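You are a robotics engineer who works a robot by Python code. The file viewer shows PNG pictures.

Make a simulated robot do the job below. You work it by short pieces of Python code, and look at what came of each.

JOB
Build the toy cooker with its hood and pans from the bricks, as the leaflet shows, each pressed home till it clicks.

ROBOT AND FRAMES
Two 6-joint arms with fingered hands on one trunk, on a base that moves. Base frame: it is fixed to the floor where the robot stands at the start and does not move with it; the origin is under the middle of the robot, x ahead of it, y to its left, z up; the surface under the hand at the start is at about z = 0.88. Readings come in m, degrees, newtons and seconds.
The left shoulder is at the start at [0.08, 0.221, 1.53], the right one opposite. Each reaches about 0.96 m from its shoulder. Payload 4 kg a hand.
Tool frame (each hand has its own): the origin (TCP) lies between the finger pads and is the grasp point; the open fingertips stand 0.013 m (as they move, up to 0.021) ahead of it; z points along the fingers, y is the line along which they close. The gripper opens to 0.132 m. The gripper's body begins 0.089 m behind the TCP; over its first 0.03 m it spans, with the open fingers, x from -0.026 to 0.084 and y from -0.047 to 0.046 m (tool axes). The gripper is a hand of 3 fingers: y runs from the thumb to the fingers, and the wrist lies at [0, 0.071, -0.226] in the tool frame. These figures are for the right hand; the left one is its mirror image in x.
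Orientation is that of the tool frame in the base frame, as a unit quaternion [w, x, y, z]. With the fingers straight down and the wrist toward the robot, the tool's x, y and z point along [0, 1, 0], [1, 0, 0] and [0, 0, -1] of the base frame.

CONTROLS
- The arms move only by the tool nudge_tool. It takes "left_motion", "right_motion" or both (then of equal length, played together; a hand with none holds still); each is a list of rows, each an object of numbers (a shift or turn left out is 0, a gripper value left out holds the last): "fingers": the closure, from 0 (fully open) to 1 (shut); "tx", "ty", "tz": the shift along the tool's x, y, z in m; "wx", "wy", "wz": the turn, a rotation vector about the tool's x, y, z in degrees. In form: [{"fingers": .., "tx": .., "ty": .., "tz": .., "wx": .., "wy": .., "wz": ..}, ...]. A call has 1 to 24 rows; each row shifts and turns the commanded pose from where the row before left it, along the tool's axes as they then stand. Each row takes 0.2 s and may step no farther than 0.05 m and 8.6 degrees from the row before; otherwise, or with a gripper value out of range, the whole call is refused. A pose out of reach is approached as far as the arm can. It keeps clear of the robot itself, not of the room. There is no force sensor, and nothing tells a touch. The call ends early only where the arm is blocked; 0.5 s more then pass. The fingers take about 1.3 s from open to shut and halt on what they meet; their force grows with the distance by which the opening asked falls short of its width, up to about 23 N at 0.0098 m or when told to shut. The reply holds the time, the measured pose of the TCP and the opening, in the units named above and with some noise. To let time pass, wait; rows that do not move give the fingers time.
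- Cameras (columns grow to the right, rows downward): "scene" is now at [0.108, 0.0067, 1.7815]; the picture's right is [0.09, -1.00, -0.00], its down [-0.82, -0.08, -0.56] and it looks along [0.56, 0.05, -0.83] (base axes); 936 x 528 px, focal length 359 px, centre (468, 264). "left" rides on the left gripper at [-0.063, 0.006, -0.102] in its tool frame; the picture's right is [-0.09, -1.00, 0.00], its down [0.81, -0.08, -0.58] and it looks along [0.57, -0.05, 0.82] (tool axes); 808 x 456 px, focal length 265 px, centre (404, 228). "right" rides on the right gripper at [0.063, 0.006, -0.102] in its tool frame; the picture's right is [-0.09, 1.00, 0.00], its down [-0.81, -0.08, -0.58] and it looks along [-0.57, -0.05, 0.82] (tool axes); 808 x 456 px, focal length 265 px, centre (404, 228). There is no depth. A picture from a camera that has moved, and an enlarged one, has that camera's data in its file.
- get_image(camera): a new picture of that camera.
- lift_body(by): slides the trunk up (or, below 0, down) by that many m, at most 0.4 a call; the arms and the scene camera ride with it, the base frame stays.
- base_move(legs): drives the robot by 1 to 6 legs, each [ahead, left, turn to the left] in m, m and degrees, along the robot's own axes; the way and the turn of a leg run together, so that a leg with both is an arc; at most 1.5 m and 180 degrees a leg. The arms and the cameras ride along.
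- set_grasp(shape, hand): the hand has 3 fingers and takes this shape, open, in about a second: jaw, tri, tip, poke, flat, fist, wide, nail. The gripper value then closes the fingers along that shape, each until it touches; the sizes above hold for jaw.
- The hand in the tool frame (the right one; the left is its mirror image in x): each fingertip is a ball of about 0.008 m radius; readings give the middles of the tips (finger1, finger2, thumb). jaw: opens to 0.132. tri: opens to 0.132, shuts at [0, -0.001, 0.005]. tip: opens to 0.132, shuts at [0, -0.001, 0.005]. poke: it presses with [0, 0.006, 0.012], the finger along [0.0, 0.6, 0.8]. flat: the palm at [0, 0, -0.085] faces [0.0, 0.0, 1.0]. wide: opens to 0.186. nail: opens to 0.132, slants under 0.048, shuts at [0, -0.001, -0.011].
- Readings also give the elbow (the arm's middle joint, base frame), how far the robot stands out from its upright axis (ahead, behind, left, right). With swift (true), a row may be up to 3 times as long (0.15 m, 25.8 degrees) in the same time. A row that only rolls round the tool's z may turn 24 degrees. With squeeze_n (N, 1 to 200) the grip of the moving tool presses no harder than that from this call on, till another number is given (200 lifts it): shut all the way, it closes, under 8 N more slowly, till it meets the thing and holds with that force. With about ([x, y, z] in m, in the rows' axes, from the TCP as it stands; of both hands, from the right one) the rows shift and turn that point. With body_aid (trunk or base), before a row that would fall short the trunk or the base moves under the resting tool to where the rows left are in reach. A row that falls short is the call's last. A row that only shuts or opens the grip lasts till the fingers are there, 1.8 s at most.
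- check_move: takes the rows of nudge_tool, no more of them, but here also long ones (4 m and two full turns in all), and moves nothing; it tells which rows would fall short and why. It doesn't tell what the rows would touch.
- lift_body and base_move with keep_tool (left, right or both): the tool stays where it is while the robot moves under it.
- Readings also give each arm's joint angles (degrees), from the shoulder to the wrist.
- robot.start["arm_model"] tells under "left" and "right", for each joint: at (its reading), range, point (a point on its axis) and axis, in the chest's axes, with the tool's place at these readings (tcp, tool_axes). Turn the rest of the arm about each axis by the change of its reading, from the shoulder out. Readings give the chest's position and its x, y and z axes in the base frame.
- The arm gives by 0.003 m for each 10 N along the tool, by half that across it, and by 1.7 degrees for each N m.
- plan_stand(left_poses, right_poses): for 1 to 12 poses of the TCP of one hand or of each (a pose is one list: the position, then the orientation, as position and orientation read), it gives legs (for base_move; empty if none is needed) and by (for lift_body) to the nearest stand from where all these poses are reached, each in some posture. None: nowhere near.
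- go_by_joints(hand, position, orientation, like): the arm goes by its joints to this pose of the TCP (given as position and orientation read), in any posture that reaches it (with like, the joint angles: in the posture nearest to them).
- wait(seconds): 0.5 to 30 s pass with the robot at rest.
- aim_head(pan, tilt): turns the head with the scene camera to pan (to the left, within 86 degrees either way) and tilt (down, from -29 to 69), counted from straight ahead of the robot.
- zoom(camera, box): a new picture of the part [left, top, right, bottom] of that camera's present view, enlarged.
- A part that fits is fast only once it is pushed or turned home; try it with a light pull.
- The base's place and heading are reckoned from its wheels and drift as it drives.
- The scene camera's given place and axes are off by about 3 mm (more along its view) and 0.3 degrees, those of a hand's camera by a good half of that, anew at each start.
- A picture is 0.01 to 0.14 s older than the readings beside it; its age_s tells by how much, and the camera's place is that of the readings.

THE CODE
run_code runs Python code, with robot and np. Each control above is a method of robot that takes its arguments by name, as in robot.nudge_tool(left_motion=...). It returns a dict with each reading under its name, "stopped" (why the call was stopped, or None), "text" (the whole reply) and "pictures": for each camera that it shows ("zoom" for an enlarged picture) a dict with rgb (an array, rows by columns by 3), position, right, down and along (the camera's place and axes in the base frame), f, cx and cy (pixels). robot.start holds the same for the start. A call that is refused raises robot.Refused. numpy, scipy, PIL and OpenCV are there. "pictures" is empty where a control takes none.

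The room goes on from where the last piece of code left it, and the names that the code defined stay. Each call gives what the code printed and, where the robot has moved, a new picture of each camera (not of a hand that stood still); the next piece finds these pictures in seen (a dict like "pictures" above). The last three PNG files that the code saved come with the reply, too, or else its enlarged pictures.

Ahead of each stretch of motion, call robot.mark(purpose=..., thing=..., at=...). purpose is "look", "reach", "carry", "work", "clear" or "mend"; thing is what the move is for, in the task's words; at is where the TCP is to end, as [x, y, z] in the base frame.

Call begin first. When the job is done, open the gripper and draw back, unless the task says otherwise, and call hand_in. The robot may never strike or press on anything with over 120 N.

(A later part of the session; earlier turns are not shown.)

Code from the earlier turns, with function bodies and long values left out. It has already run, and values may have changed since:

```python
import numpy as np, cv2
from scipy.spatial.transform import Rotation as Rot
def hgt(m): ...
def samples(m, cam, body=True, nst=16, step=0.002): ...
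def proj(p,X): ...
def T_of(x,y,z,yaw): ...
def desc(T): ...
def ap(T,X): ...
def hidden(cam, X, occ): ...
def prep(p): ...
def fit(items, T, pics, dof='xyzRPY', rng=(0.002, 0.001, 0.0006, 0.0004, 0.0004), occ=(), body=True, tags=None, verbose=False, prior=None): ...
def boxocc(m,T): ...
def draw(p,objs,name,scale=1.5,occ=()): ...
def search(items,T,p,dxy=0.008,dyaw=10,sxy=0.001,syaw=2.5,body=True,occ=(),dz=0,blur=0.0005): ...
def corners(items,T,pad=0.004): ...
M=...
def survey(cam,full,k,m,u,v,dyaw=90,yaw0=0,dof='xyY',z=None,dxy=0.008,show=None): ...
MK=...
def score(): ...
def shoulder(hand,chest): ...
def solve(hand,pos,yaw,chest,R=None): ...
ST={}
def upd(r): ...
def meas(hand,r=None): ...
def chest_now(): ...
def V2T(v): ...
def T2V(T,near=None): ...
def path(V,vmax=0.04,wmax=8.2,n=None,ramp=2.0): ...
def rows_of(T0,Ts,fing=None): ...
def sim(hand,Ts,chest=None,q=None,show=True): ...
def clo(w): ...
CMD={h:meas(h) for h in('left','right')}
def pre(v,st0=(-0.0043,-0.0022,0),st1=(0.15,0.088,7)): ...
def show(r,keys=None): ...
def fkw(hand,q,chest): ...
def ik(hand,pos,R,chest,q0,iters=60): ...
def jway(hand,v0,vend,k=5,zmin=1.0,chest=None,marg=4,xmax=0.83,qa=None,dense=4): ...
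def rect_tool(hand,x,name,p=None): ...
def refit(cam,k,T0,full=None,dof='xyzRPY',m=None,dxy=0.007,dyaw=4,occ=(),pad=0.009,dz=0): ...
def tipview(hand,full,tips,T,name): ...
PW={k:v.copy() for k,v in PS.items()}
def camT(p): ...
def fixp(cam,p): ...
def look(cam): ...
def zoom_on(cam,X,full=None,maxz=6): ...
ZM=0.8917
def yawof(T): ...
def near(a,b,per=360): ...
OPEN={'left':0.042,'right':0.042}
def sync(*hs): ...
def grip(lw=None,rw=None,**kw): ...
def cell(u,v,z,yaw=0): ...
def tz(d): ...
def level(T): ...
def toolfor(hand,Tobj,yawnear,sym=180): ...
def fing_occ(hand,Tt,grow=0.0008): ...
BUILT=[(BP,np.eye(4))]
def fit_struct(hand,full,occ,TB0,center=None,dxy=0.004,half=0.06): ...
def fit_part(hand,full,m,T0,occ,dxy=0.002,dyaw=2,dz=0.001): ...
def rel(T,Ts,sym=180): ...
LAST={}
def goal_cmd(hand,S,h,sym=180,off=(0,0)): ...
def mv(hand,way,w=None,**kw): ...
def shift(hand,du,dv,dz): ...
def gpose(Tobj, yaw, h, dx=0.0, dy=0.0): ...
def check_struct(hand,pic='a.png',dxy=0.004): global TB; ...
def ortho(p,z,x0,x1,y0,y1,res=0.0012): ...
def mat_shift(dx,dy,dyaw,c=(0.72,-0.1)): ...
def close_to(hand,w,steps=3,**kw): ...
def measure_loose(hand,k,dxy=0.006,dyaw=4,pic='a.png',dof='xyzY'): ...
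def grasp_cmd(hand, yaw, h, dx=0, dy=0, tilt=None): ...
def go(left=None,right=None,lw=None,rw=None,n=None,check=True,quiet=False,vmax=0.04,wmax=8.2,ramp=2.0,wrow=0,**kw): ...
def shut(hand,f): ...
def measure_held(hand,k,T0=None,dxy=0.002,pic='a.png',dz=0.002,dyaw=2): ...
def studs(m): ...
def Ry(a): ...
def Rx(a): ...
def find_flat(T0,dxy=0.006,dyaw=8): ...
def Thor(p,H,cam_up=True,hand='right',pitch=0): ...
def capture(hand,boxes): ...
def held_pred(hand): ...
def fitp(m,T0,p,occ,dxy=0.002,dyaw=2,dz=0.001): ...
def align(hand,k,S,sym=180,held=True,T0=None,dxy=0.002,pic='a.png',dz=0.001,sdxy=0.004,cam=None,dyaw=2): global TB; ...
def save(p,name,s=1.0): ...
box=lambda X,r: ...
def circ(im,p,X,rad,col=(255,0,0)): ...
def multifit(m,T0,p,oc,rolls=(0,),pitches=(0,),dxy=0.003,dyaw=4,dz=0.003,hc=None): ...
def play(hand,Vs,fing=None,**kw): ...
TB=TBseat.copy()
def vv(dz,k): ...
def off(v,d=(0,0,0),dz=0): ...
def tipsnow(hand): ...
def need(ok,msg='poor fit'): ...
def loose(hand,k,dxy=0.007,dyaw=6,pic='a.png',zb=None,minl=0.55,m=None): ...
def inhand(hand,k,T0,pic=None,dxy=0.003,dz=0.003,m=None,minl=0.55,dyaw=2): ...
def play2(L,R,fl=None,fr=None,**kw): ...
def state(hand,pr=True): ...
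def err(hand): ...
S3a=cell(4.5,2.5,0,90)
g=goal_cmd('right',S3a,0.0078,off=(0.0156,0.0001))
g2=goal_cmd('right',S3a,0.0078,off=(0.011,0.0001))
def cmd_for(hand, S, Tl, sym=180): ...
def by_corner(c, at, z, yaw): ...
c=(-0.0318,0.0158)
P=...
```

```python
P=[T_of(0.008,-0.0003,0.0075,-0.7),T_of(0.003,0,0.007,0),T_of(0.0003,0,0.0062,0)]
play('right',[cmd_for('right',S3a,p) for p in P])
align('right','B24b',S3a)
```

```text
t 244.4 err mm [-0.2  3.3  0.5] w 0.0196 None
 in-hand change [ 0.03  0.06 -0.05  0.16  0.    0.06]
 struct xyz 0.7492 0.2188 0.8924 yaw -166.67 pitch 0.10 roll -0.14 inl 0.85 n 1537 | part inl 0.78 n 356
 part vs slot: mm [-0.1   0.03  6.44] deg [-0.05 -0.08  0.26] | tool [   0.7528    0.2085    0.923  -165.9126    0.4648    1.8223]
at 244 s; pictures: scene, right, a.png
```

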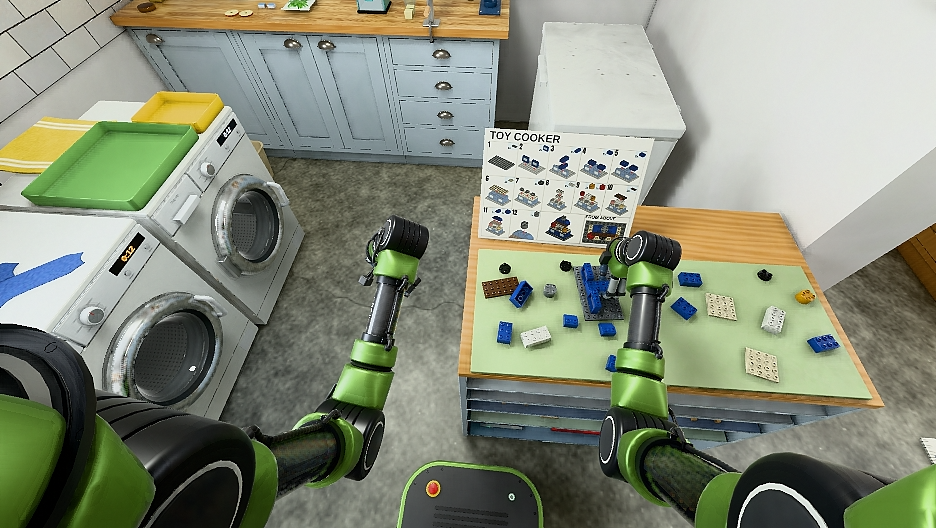

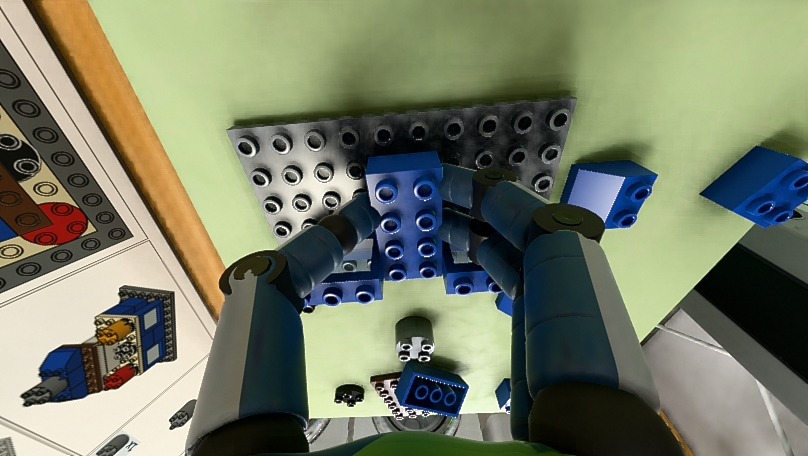

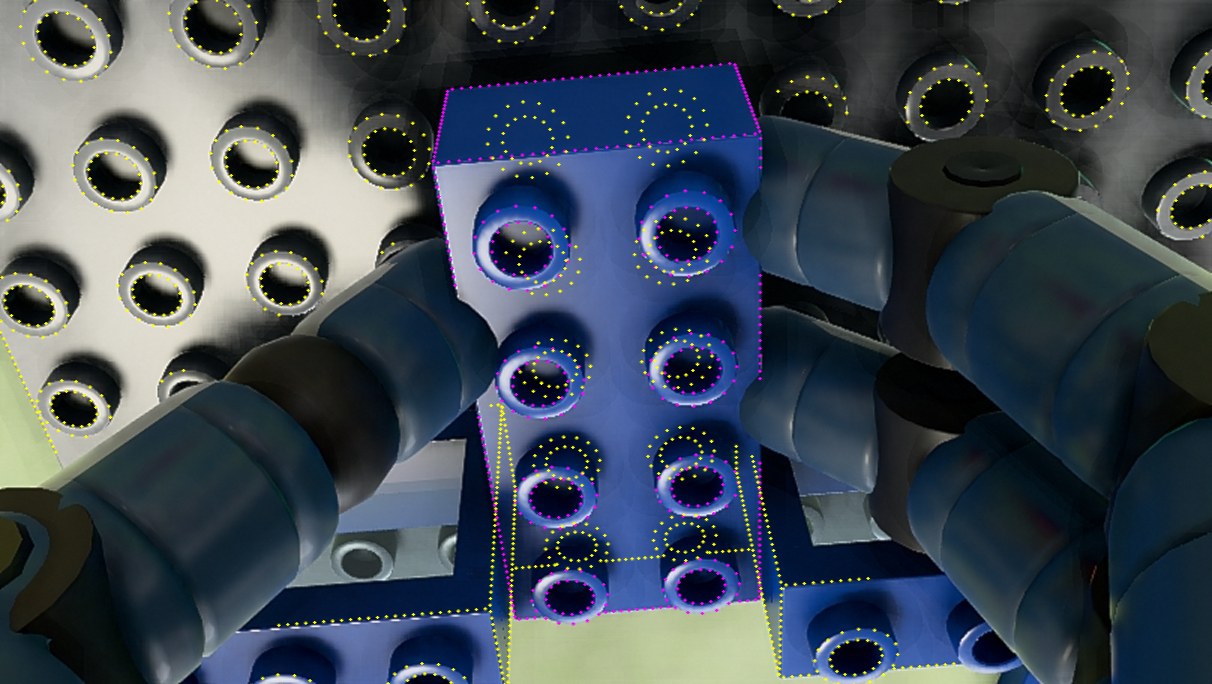

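```python
robot.mark(purpose='work',thing='blue 2x4 brick',at=[0.753,0.208,0.916])
g=cmd_for('right',S3a,T_of(0,0,0,0.15))
play('right',[off(g,dz=0.003),off(g,dz=0.0),off(g,dz=-0.003)])
align('right','B24b',S3a,dz=0.004);print(tipsnow('right'));err('right')
```

```text
t 245.6 err mm [-0.2  1.   5. ] w 0.0216 None
 in-hand change [ 0.44  1.14 -0.2  -0.   -3.42 -0.21]
 struct xyz 0.7470 0.2169 0.8921 yaw -166.78 pitch 0.07 roll -0.15 inl 0.86 n 1470 | part inl 0.77 n 358
 part vs slot: mm [-0.32  0.    1.55] deg [0.09 3.27 0.04] | tool [   0.7516    0.2066    0.918  -166.0426    0.4462    1.6992]
[[12.2, 21.3, 6.3], [-11.8, 20.4, 6.0], [0.1, -17.6, 3.8]]
   settled err mm [-0.1  1.2  5.4]
at 246 s; pictures: scene, right, a.png
```

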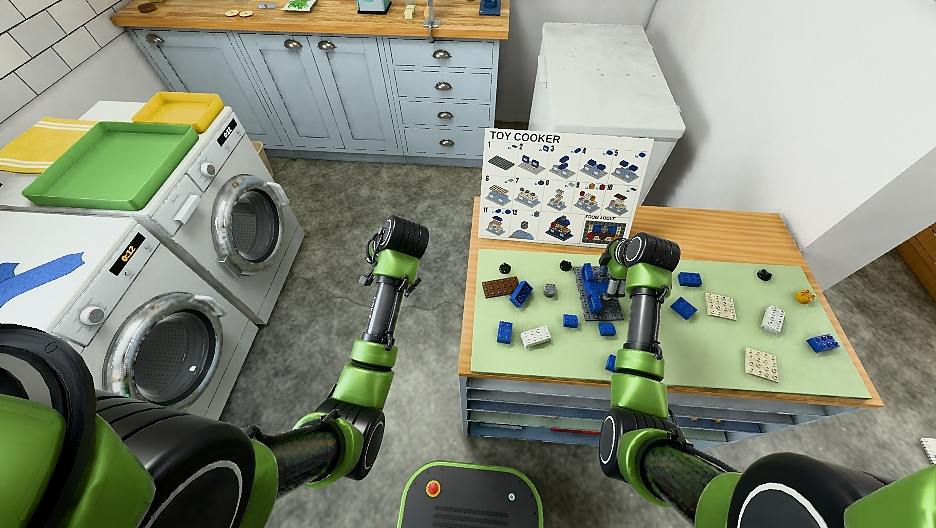

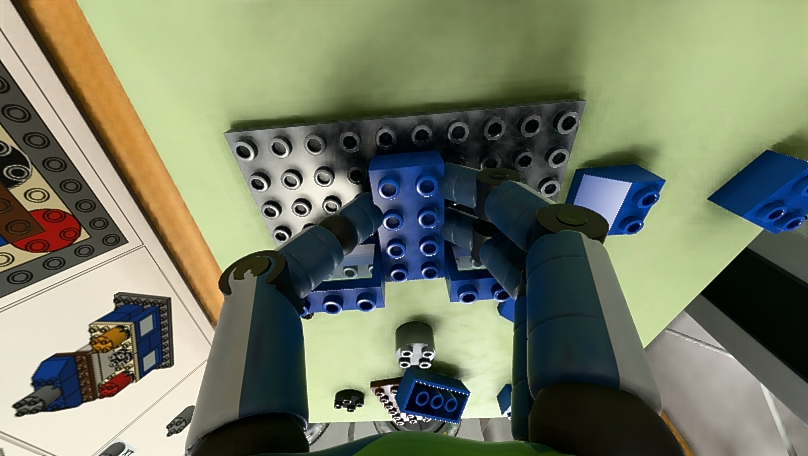

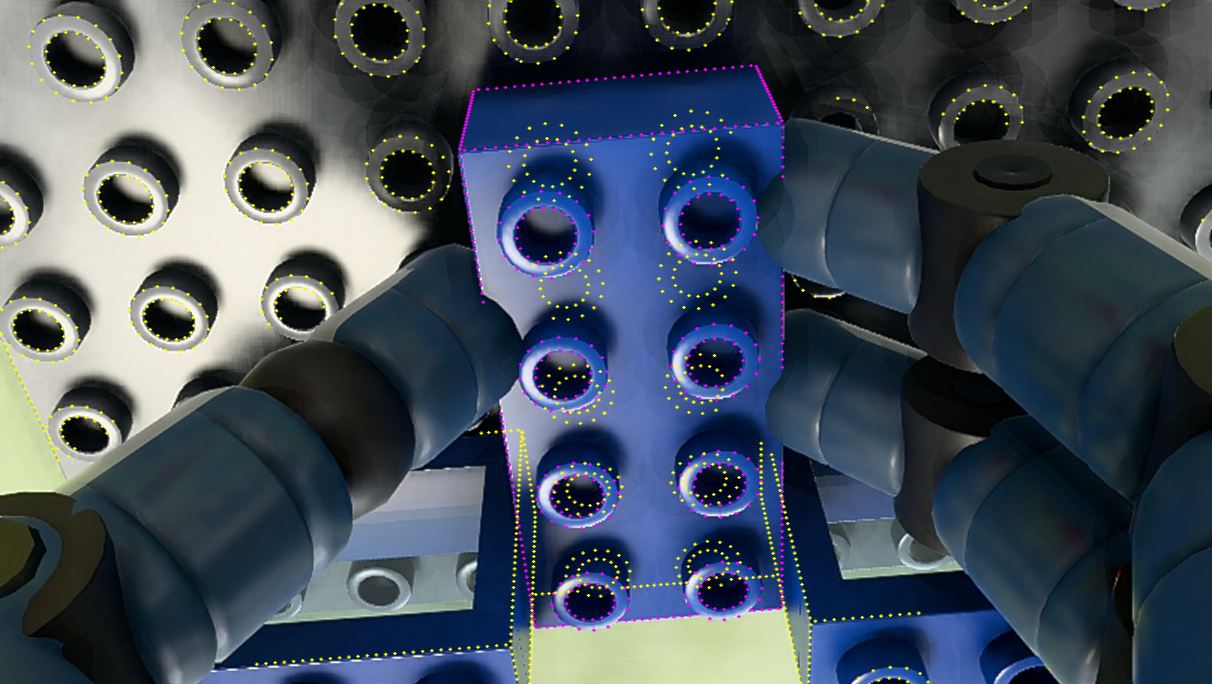

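```python
def over(S,x,y,z,yaw):
    # tool-down pose over the point (x,y,z) of slot S
    p=ap(TB@S,np.array([[x,y,z]]))[0];return np.r_[p,yaw,0,0]
yw=yawof(TB);v=T2V(CMD['right']);ztop=0.0192+0.00445+0.0146
pr=over(S3a,0.006,0,ztop,yw)
rows=[off(v,dz=0.004),off(v,dz=0.005),off(v,dz=0.018),off(pr,dz=0.009),off(pr,dz=0.009),off(pr,dz=0.007),off(pr,dz=0.0),off(pr,dz=-0.005),off(pr,dz=-0.007),off(pr,dz=-0.007),off(pr,dz=0.0),off(pr,dz=0.012)]
f=[None]*len(rows);f[0]=clo(0.040);f[3]=clo(0.003)
play('right',rows,fing=f,squeeze_n=200);OPEN['right']=0.003
align('right','B24b',S3a,held=False,T0=TB@S3a@tz(0.0005),dz=0.002);print(tipsnow('right'))
```

```text
t 248.7 err mm [ 0.4  0.9 -1.5] w 0.0039 None
 struct xyz 0.7485 0.2182 0.8914 yaw -166.69 pitch -0.08 roll 0.01 inl 0.88 n 2086 | part inl 0.79 n 213
 part vs slot: mm [-0.08 -0.1   1.06] deg [-0.29  1.74  0.06] | tool [   0.7491    0.2124    0.9472 -166.981    -0.1519   -0.038 ]
[[12.3, 10.2, 5.5], [-12.3, 9.0, 4.5], [-0.2, -10.0, 3.7]]
at 249 s; pictures: scene, right, a.png
```

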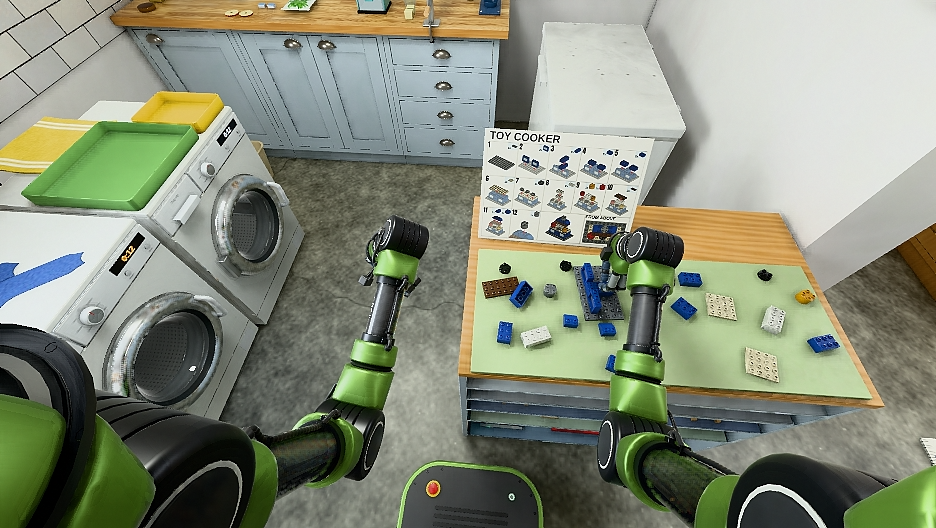

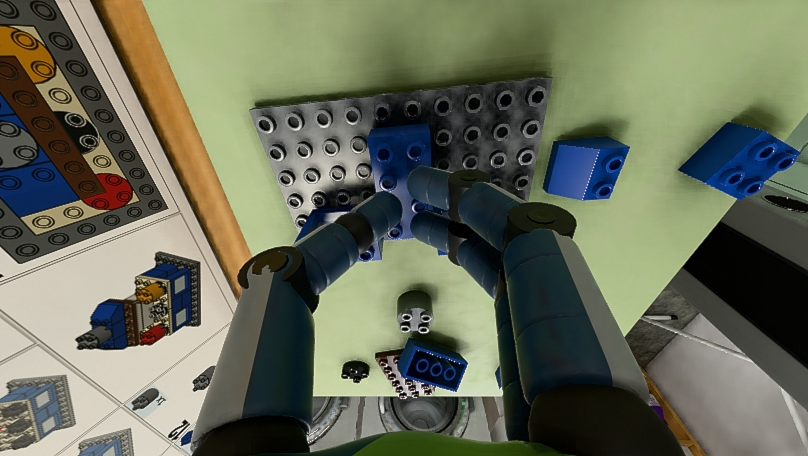

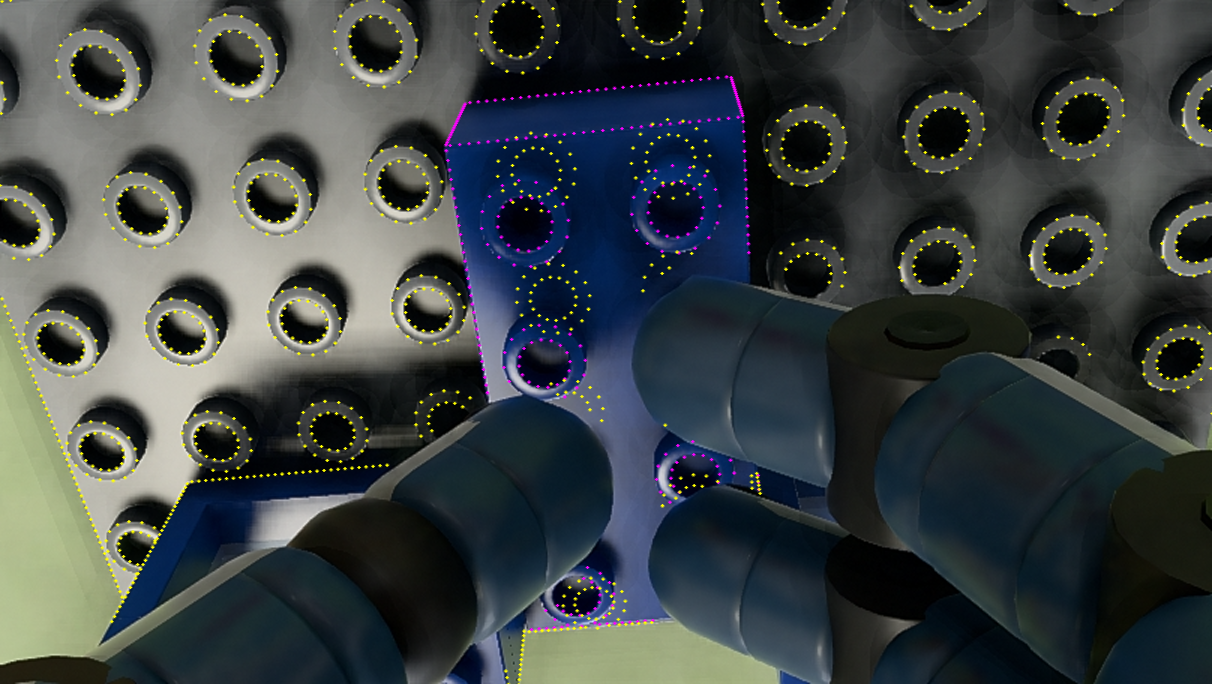

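```python
pr=over(S3a,0.0055,0,ztop,yawof(TB));pr[5]=5
Tt=V2T(pr);print((np.linalg.inv(TB@S3a)@np.c_[ap(Tt,np.array([[-0.012,0.009,0.013],[0.012,0.009,0.013]])),np.ones(2)].T).T[:,:3]*1000)
play('right',[off(pr,dz=0.003),off(pr,dz=-0.004),off(pr,dz=-0.009),off(pr,dz=-0.012)]);print(tipsnow('right'))
align('right','B24b',S3a,held=False,T0=TB@S3a@tz(0.0005),dz=0.002);err('right')
```

```text
[[ -6.75311756 -10.04341627  26.29211977]
 [ 17.24194617 -10.0632064   25.80578137]]
 t 249.9 err mm [0.5 3.1 9.3] w 0.0059 None
[[12.0, 10.9, 5.3], [-12.6, 10.3, 4.8], [0.5, -11.2, 4.2]]
 struct xyz 0.7479 0.2184 0.8930 yaw -166.73 pitch 0.06 roll -0.11 inl 0.88 n 2032 | part inl 0.80 n 198
 part vs slot: mm [-0.09  0.05 -0.04] deg [ 0.09  0.08 -0.01] | tool [   0.7499    0.2156    0.934  -166.9553   -0.1141    4.7889]
   settled err mm [ 0.1  2.8 10.8]
at 250 s; pictures: scene, right, a.png
```

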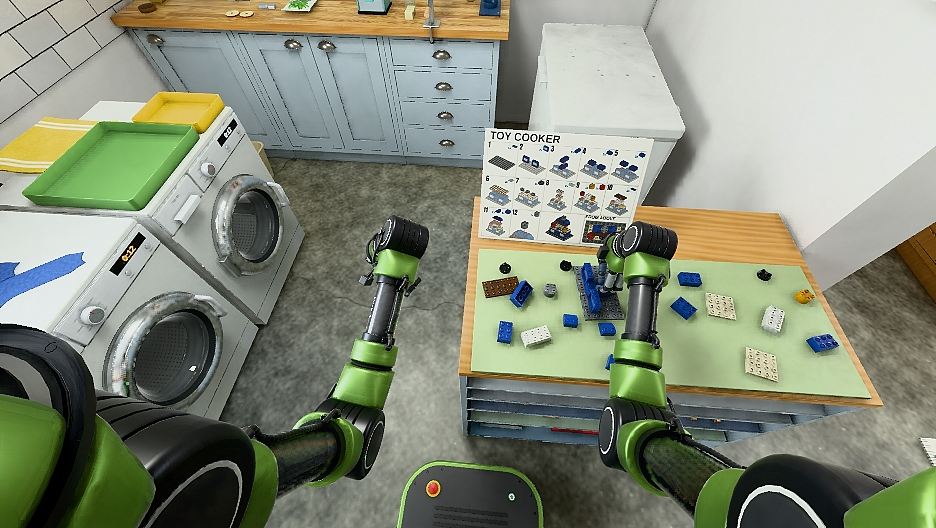

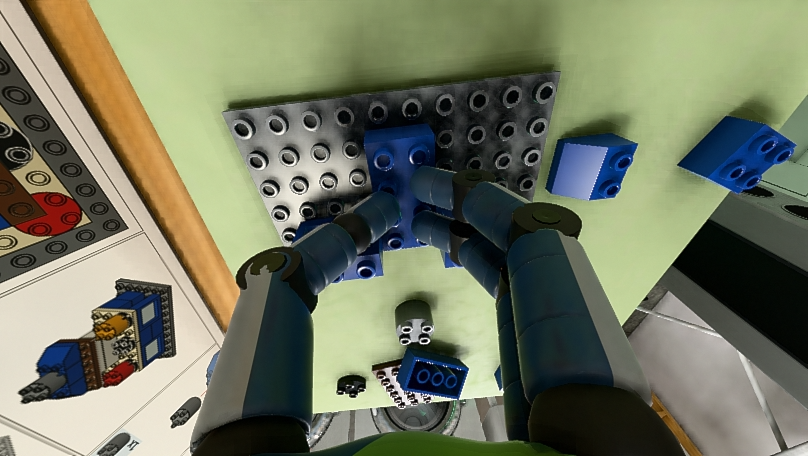

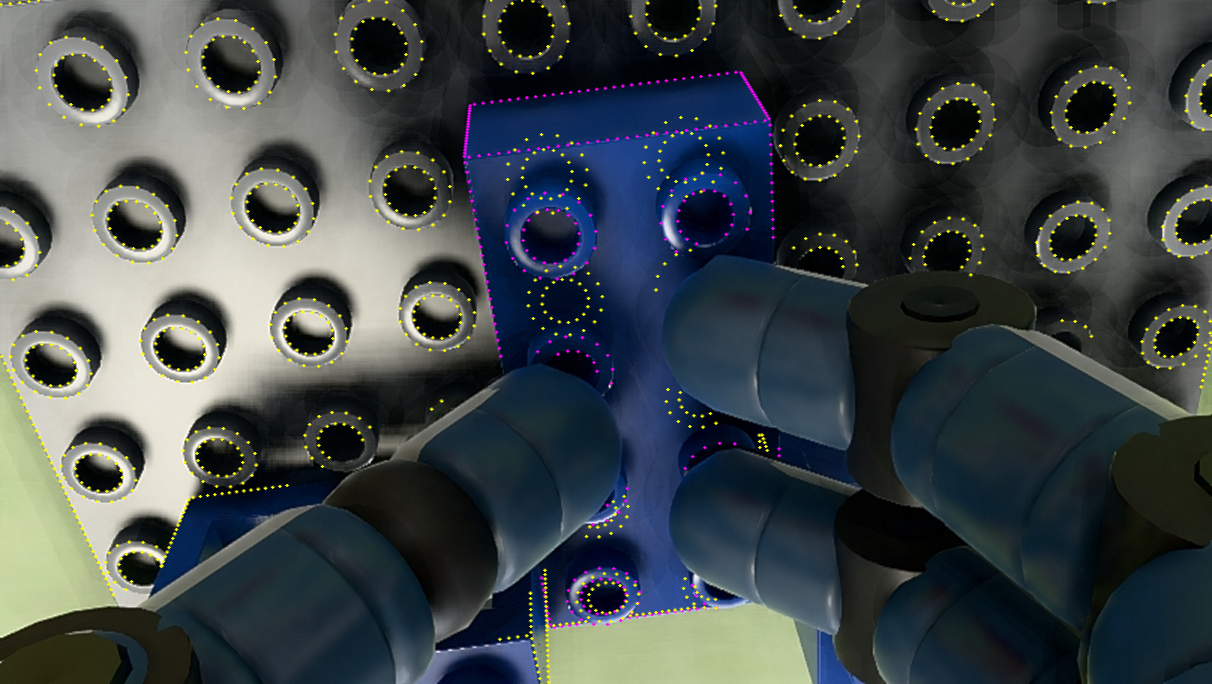

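```python
BUILT.append((M[MK['B24b']],S3a))
robot.mark(purpose='clear',thing='blue 2x4 brick',at=[0.745,0.235,0.985])
v=T2V(CMD['right']);v1=off(v,dz=0.02);v2=off(v,dz=0.045);v2[5]=2;v3=off(v,(-0.008,0.03,0),dz=0.062);v3[5]=0;v3[3]+=8
play('right',[v1,v2,v3],fing=[None,None,clo(0.09)]);OPEN['right']=0.09
print(desc(PW['Bu']),{k:(type(x),np.shape(x)) for k,x in M['B24p'].items()},M['B24p']['h'])
full=look('right');p=zoom_on('right',corners(M['B24p'],T_of(0.69,0.415,0.896,-25),0.03),full);save(p,'a.png',1.5)
ps=look('scene');p2=zoom_on('scene',corners(M['B24p'],T_of(0.69,0.415,0.896,-25),0.06),ps);save(p2,'b.png',1.3)
```

```text
t 251.2 err mm [3.3 1.5 0.5] w 0.0902 None
xyz 0.6797 0.3864 0.8952 yaw -21.67 pitch 0.00 roll 0.00 {'kind': (<class 'str'>, ()), 'nx': (<class 'int'>, ()), 'ny': (<class 'int'>, ()), 'h': (<class 'float'>, ()), 'plain': (<class 'bool'>, ())} 0.0192
at 251 s; pictures: scene, right, a.png, b.png
```

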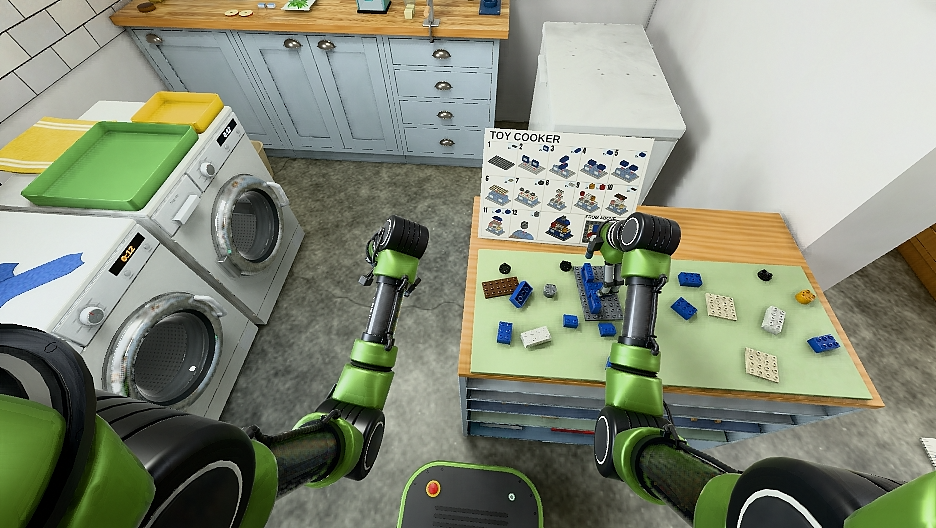

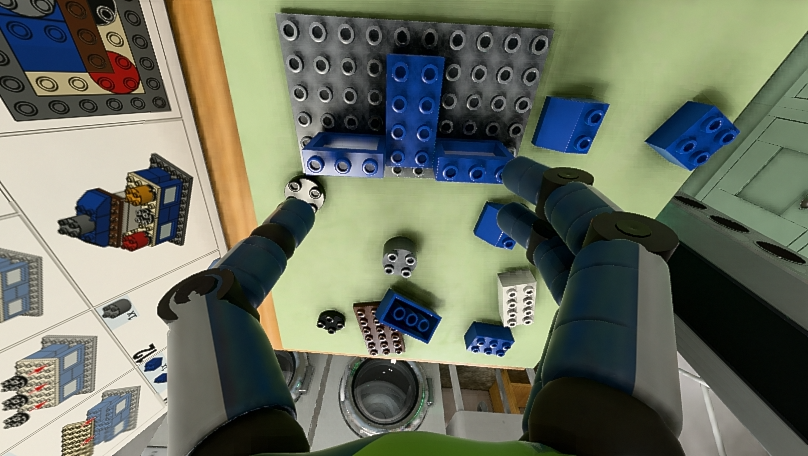

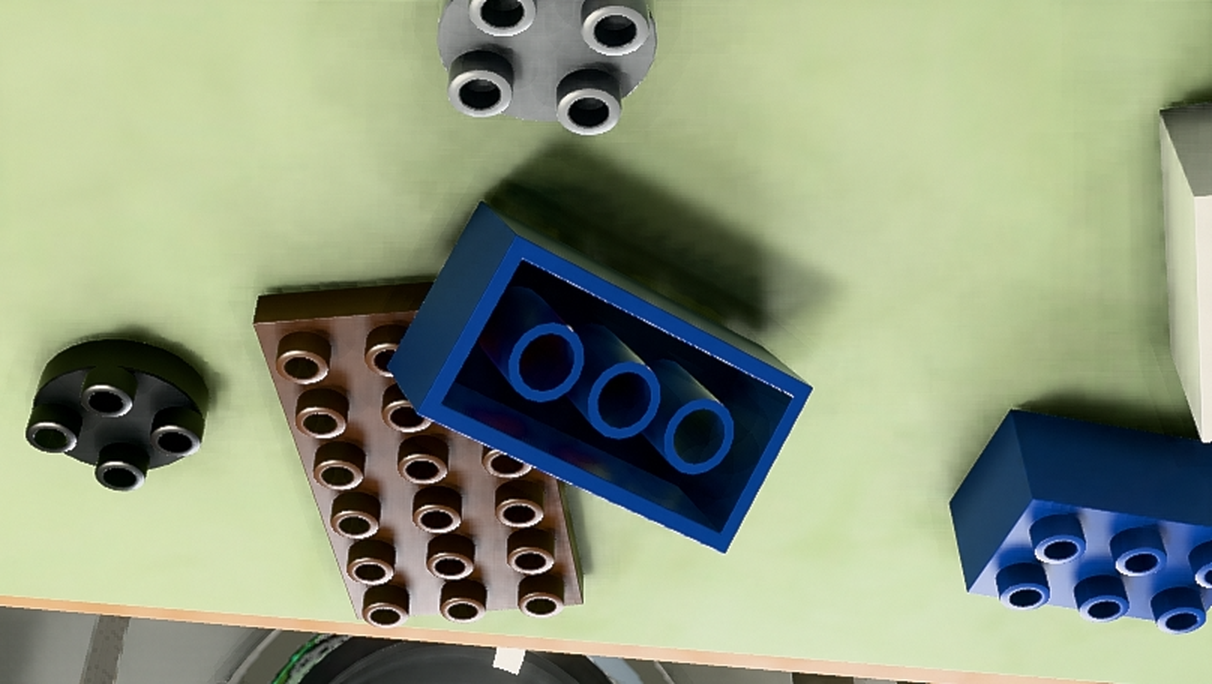

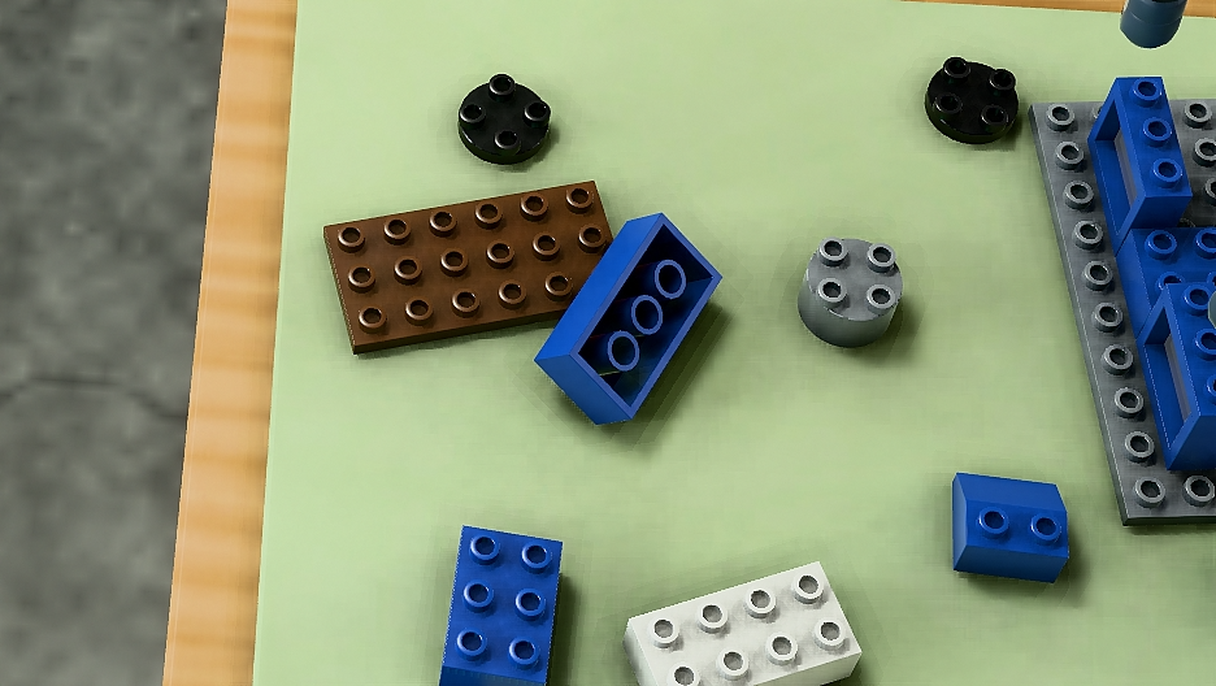

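```python
from scipy.optimize import least_squares
def pnp(p,Xm,U,T0):
    def f(x):
        T=np.eye(4);T[:3,:3]=Rot.from_rotvec(x[3:]).as_matrix()@T0[:3,:3];T[:3,3]=T0[:3,3]+x[:3]
        return (proj(p,ap(T,Xm))-U).ravel(),T
    s=least_squares(lambda x:f(x)[0],np.zeros(6),x_scale=[.001]*3+[.02]*3);return f(s.x)[1],np.sqrt(np.mean(s.fun**2))
a,b,h=0.0318,0.0158,0.0192
Xm=np.array([[a,-b,h],[-a,-b,h],[-a,b,h],[a,b,h],[a,-b,0],[a,b,0]]);U=np.array([[515,237],[813,387],[724,552],[418,412],[482,202],[388,367]])/1.5
Tu,e=pnp(p,Xm,U,T_of(0.69,0.415,0.9,-25));print(desc(Tu),e)
Tu,i=fit(M['B24p'],Tu,[p],rng=(0.001,0.0007,0.0005,0.0004));print(desc(Tu),i)
st=np.array([[x,y,-0.00445] for x in (-0.024,0.024) for y in (-0.0126,0.0126)]);print(ap(Tu,st).round(4))
print(ap(Tu,Xm).round(4))
draw(p,[(M['B24p'],Tu)],'a.png')
for k in ('Br','G','Wh2','S2','B23d','K2','K1'):
    try: T_,_=refit('right',k,PW[k],full,dof='xyzY',dxy=0.008,dyaw=6,occ=fing_occ('right',full['tool']))
    except Exception as ex: print(k,ex)
    print('   was',desc(PW[k]))
```

```text
xyz 0.6932 0.4205 0.8989 yaw -20.68 pitch 0.43 roll 35.37 0.42526387475253496
xyz 0.6941 0.4181 0.9008 yaw -21.21 pitch 0.31 roll 35.84 {'n': 165, 'inl': 0.8242424242424242, 'rms': 0.036491941200650406}
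[[0.6689 0.4197 0.89  ]
 [0.6764 0.4387 0.9047]
 [0.7136 0.4023 0.8897]
 [0.7211 0.4214 0.9045]]
[[0.7151 0.3842 0.907 ]
 [0.6558 0.4072 0.9073]
 [0.6651 0.431  0.9258]
 [0.7244 0.408  0.9255]
 [0.719  0.3947 0.8914]
 [0.7284 0.4185 0.9099]]
right Br xyz 0.7118 0.4590 0.8898 yaw -67.49 pitch 0.00 roll 0.00 {'n': 780, 'inl': 0.278, 'rms': 0.07} 0.22
   was xyz 0.7050 0.4498 0.8903 yaw -71.97 pitch 0.00 roll 0.00
right G xyz 0.7220 0.3406 0.8908 yaw 3.14 pitch 0.00 roll 0.00 {'n': 201, 'inl': 0.841, 'rms': 0.036} 0.52
   was xyz 0.7202 0.3370 0.8917 yaw 3.53 pitch 0.00 roll 0.00
right Wh2 xyz 0.5886 0.3634 0.8910 yaw -60.68 pitch 0.00 roll 0.00 {'n': 411, 'inl': 0.844, 'rms': 0.043} 0.42
   was xyz 0.5876 0.3624 0.8902 yaw -60.65 pitch 0.00 roll 0.00
right S2 xyz 0.6481 0.2857 0.8888 yaw 3.96 pitch 0.00 roll 0.00 {'n': 99, 'inl': 0.606, 'rms': 0.044} 0.55
   was xyz 0.6486 0.2834 0.8905 yaw 4.23 pitch 0.00 roll 0.00
right B23d xyz 0.5825 0.4397 0.8896 yaw 1.80 pitch 0.00 roll 0.00 {'n': 312, 'inl': 0.753, 'rms': 0.068} 0.58
   was xyz 0.5817 0.4329 0.8917 yaw 1.61 pitch 0.00 roll 0.00
right K2 xyz 0.7705 0.4650 0.8904 yaw -31.62 pitch 0.00 roll 0.00 {'n': 186, 'inl': 0.667, 'rms': 0.056} 0.56
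   was xyz 0.7672 0.4599 0.8917 yaw -31.28 pitch 0.00 roll 0.00
right K1 xyz 0.8133 0.3059 0.8874 yaw -7.00 pitch 0.00 roll 0.00 {'n': 124, 'inl': 0.597, 'rms': 0.06} 0.52
   was xyz 0.8117 0.3032 0.8907 yaw -6.90 pitch 0.00 roll 0.00
at 251 s; pictures: a.png
```

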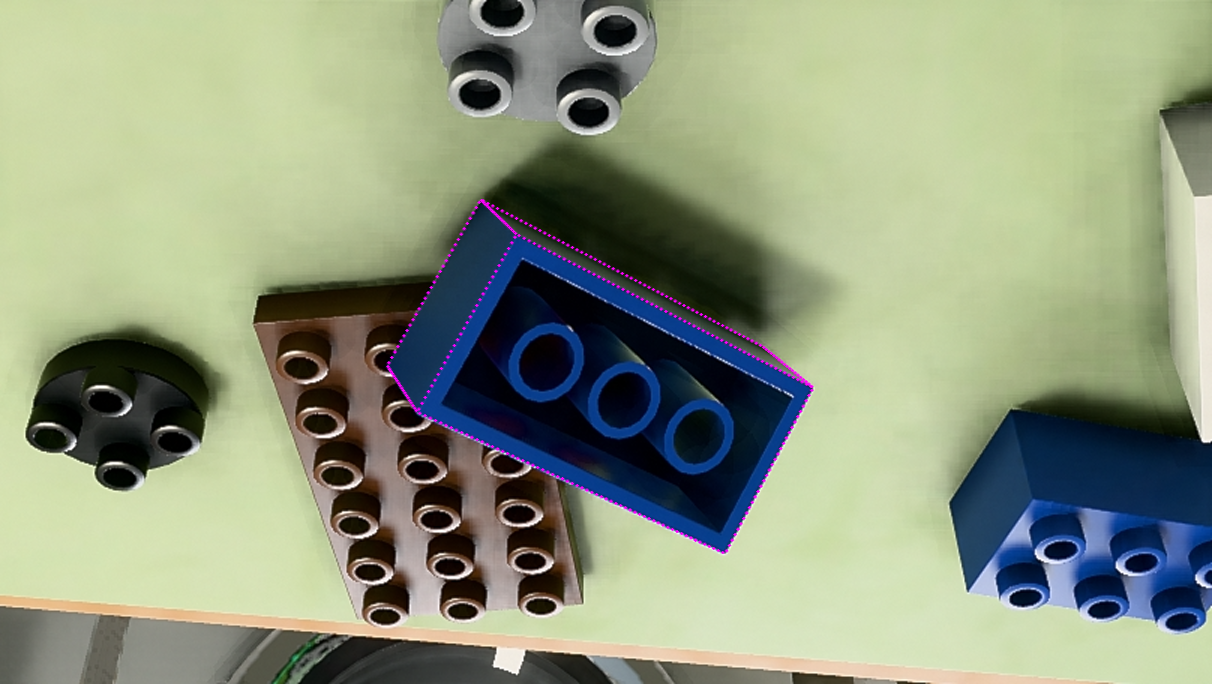

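```python
Tu=T_of(0,-0.0015,0.0012,0)@Tu
yw=yawof(Tu)-90;yd=np.array([np.cos(np.radians(yw)),np.sin(np.radians(yw)),0])
ball=ap(Tu,np.array([[0,0.0248,0.014]]))[0];print(ball,ball[2]-ZM)
g=np.r_[ball+0.0543*yd+[0,0,0.0038],yw,0,0];print(g)
robot.mark(purpose='mend',thing='blue 2x4 brick (upside down)',at=g[:3].round(3).tolist())
gb=off(g,-0.009*yd)
w1=off(gb,dz=0.035);w1[3]-=8
mv('right',[w1,off(gb,dz=0.008)])
full,(p,)=capture('right',[corners(M['B24p'],Tu,0.012)]);oc=fing_occ('right',full['tool'])
Tu,ip=fitp(M['B24p'],Tu,p,oc,dxy=0.004,dz=0.002);print(desc(Tu),ip,ap(Tu,st)[:,2].round(4));LAST.update(T=Tu,Tt=full['tool']);err('right')
draw(p,[(M['B24p'],Tu)],'a.png',occ=oc)
print('ball in own frame',(ap(np.linalg.inv(Tu)@full['tool'],np.array([ST['right_fingertips'][2]]))*1000).round(1))
```

```text
[0.69852113 0.42765258 0.92790459] 0.03620459129033715
[   0.67887627    0.37703075    0.93170459 -111.20978911    0.            0.        ]
 t 253.5 right 7 rows; meas [   0.6851    0.3889    0.9427 -111.4293    0.1125   -0.0213] err mm [3.  3.5 3. ] w 0.0906 chest z 1.4535
xyz 0.6946 0.4172 0.9010 yaw -21.62 pitch -0.45 roll 36.13 {'n': 165, 'inl': 0.9212121212121213, 'rms': 0.04395214708097034} [0.8898 0.9047 0.8902 0.905 ]
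   settled err mm [2.7 4.5 1.2]
ball in own frame [[ 0.7 40.7 14.8]]
at 254 s; pictures: scene, right, a.png
```

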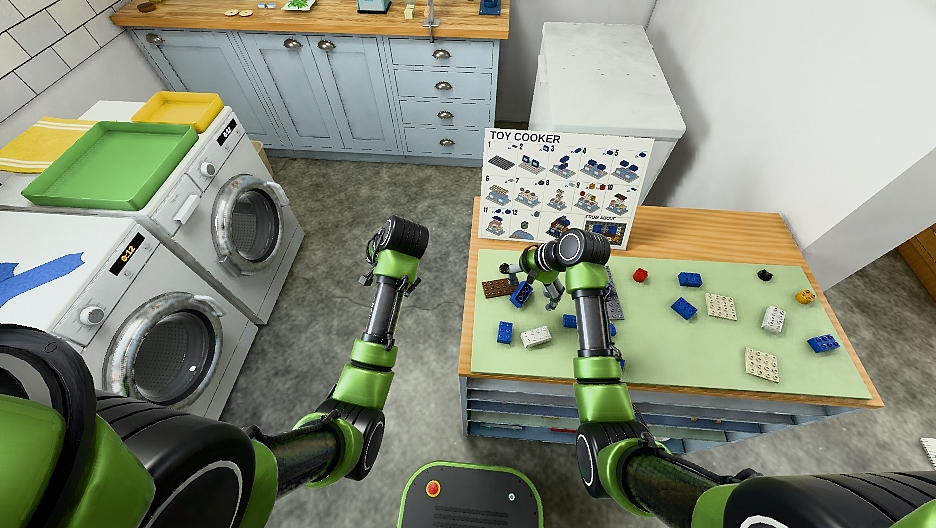

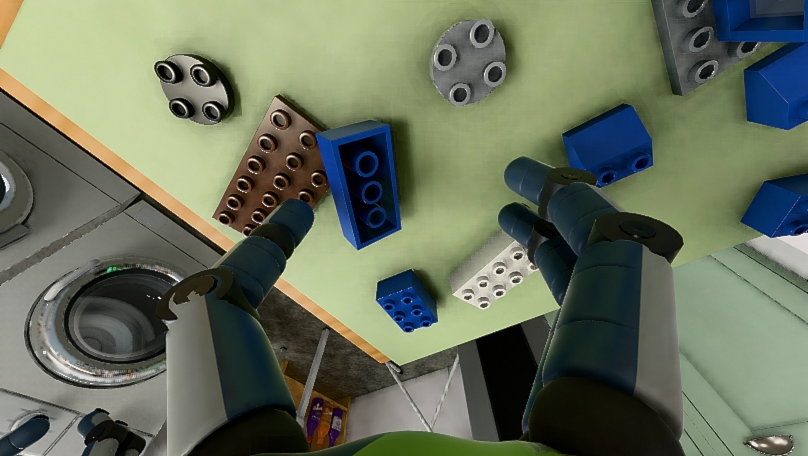

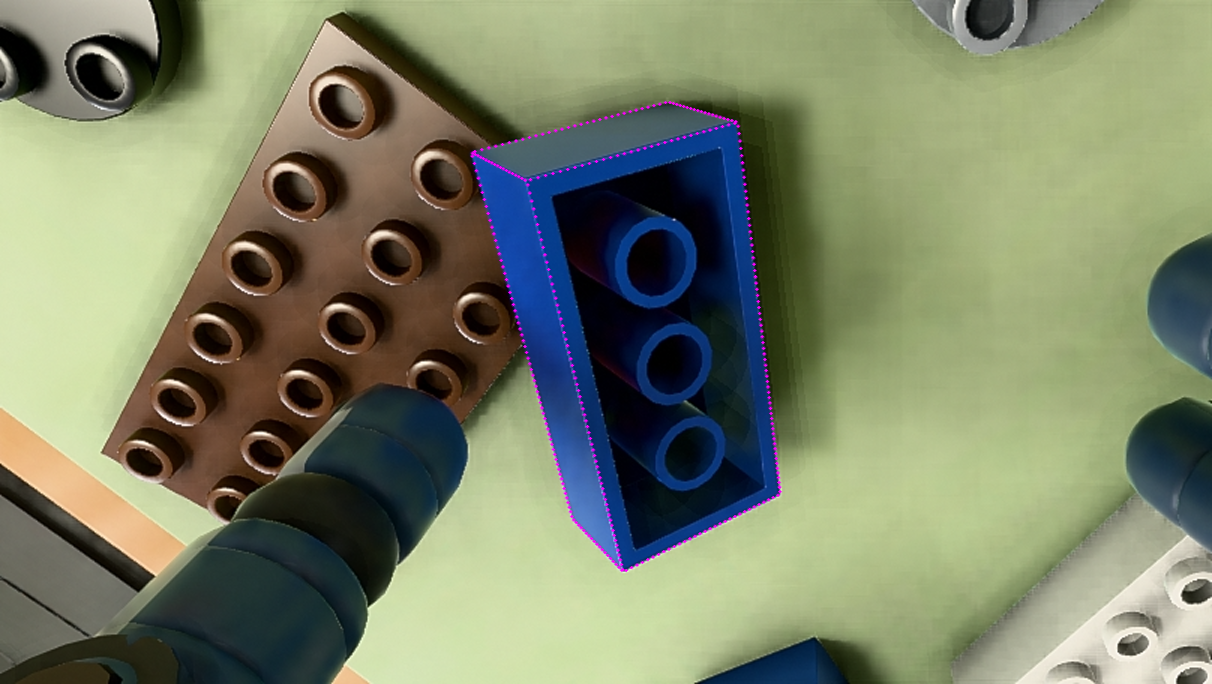

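```python
def tip_cmd(hand,P,i=2):
    # command (same orientation) that puts fingertip i's middle at world point P, by the last picture's tool pose
    now=ap(LAST['Tt'],np.array([ST[hand+'_fingertips'][i]]))[0];return off(T2V(CMD[hand]),P-now)
g=tip_cmd('right',ap(Tu,np.array([[0,0.0248,0.013]]))[0])
play('right',[off(g,-0.004*yd),off(g,0.002*yd),off(g,0.007*yd,dz=0.0015),off(g,0.012*yd,dz=0.0025),off(g,0.015*yd,dz=0.003)])
full,(p,)=capture('right',[corners(M['B24p'],Tu,0.03)]);save(p,'a.png',1.5)
```

```text
t 254.9 err mm [2.2 1.3 2.8] w 0.0905 None
at 256 s; pictures: scene, right, a.png
```

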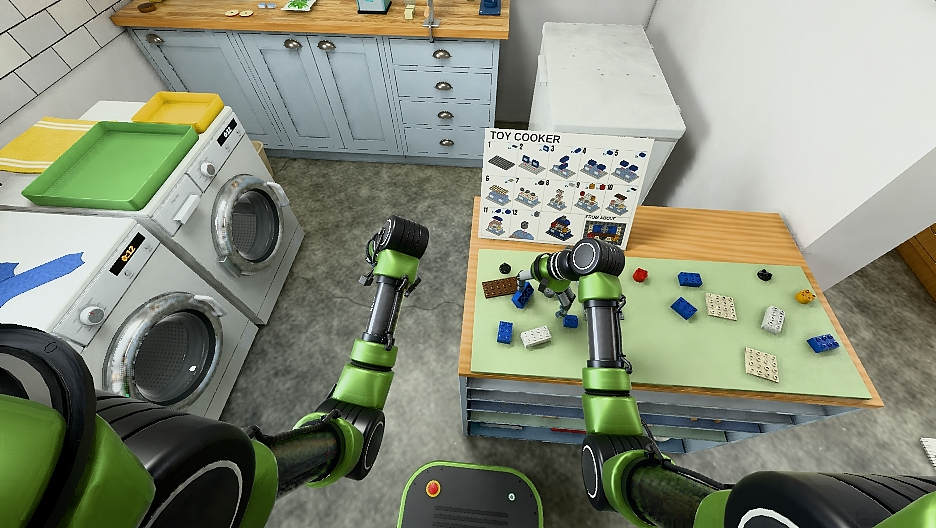

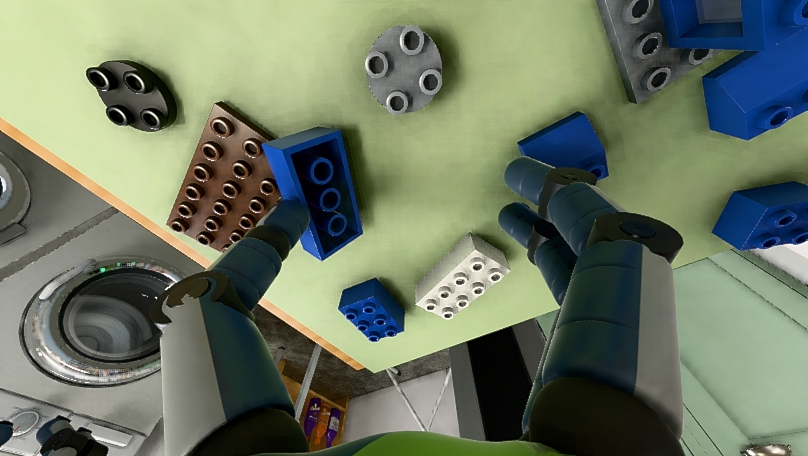

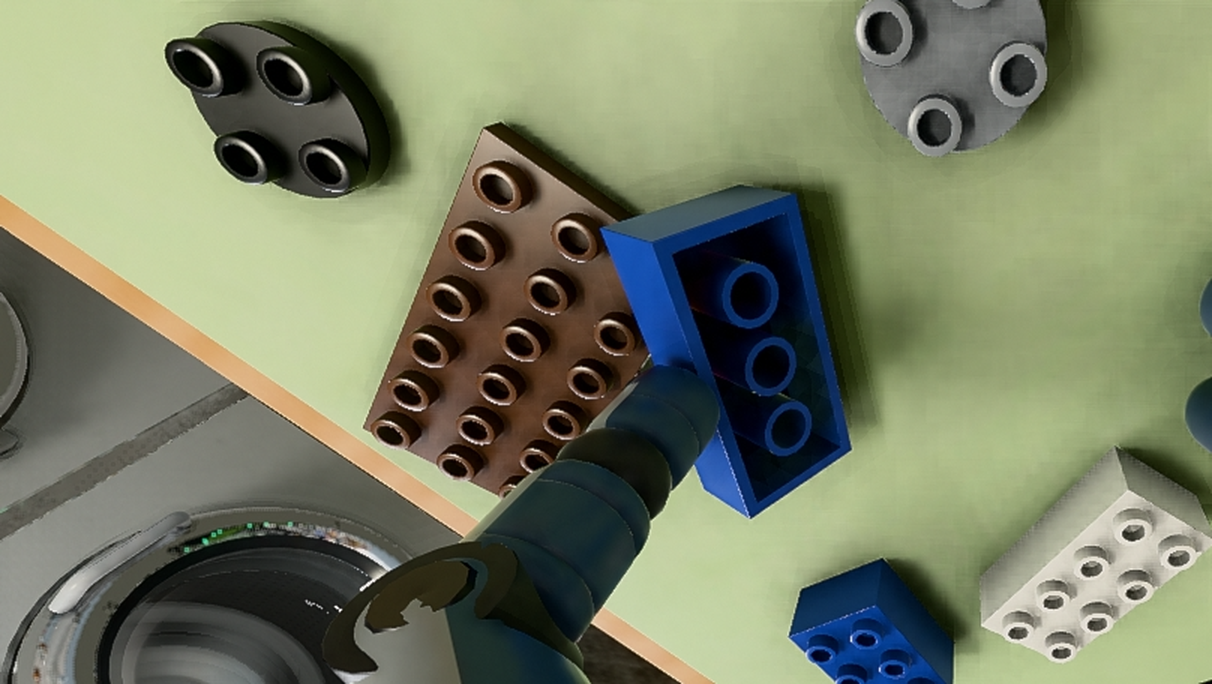

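```python
U=np.array([[797,194],[850,449],[750,517],[653,242],[743,185],[600,229]])/1.5
Tu,e=pnp(p,Xm,U,Tu);print(desc(Tu),e)
oc=fing_occ('right',full['tool'])
Tu,i=fit(M['B24p'],Tu,[p],rng=(0.0007,0.0005,0.0004),occ=oc);print(desc(Tu),i,ap(Tu,st)[:,2].round(4),ap(Tu,Xm)[:,2].round(4))
LAST.update(T=Tu,Tt=full['tool']);err('right');print(tipsnow('right'))
print('ball in own frame',(ap(np.linalg.inv(Tu)@full['tool'],np.array([ST['right_fingertips'][2]]))*1000).round(1),ap(full['tool'],np.array([ST['right_fingertips'][2]])))
```

```text
xyz 0.6938 0.4147 0.9019 yaw -21.87 pitch 0.00 roll 50.72 0.6568704498777937
xyz 0.6940 0.4142 0.9030 yaw -21.49 pitch 0.17 roll 50.98 {'n': 145, 'inl': 0.8689655172413793, 'rms': 0.05878395477307016} [0.8905 0.9101 0.8904 0.91  ] [0.9028 0.9029 0.9275 0.9273 0.8907 0.9152]
   settled err mm [2.9 2.8 2.2]
[[11.7, 53.1, 4.7], [-12.2, 52.9, 5.8], [0.3, -55.0, 4.1]]
ball in own frame [[ 0.8 22.2 16.9]] [[0.69510408 0.41465647 0.93089481]]
at 256 s; pictures: none, as the robot has not moved
```

```python
v=T2V(CMD['right'])
play('right',[off(v,0.005*yd,dz=-0.001),off(v,0.010*yd,dz=-0.001),off(v,0.014*yd,dz=0.0)])
full,(p,)=capture('right',[corners(M['B24p'],T_of(*(0.012*yd),0)@Tu,0.03)]);save(p,'a.png',1.5)
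```

```text
t 260.3 err mm [0.5 0.4 2.2] w 0.0899 None
at 262 s; pictures: scene, right, a.png
```

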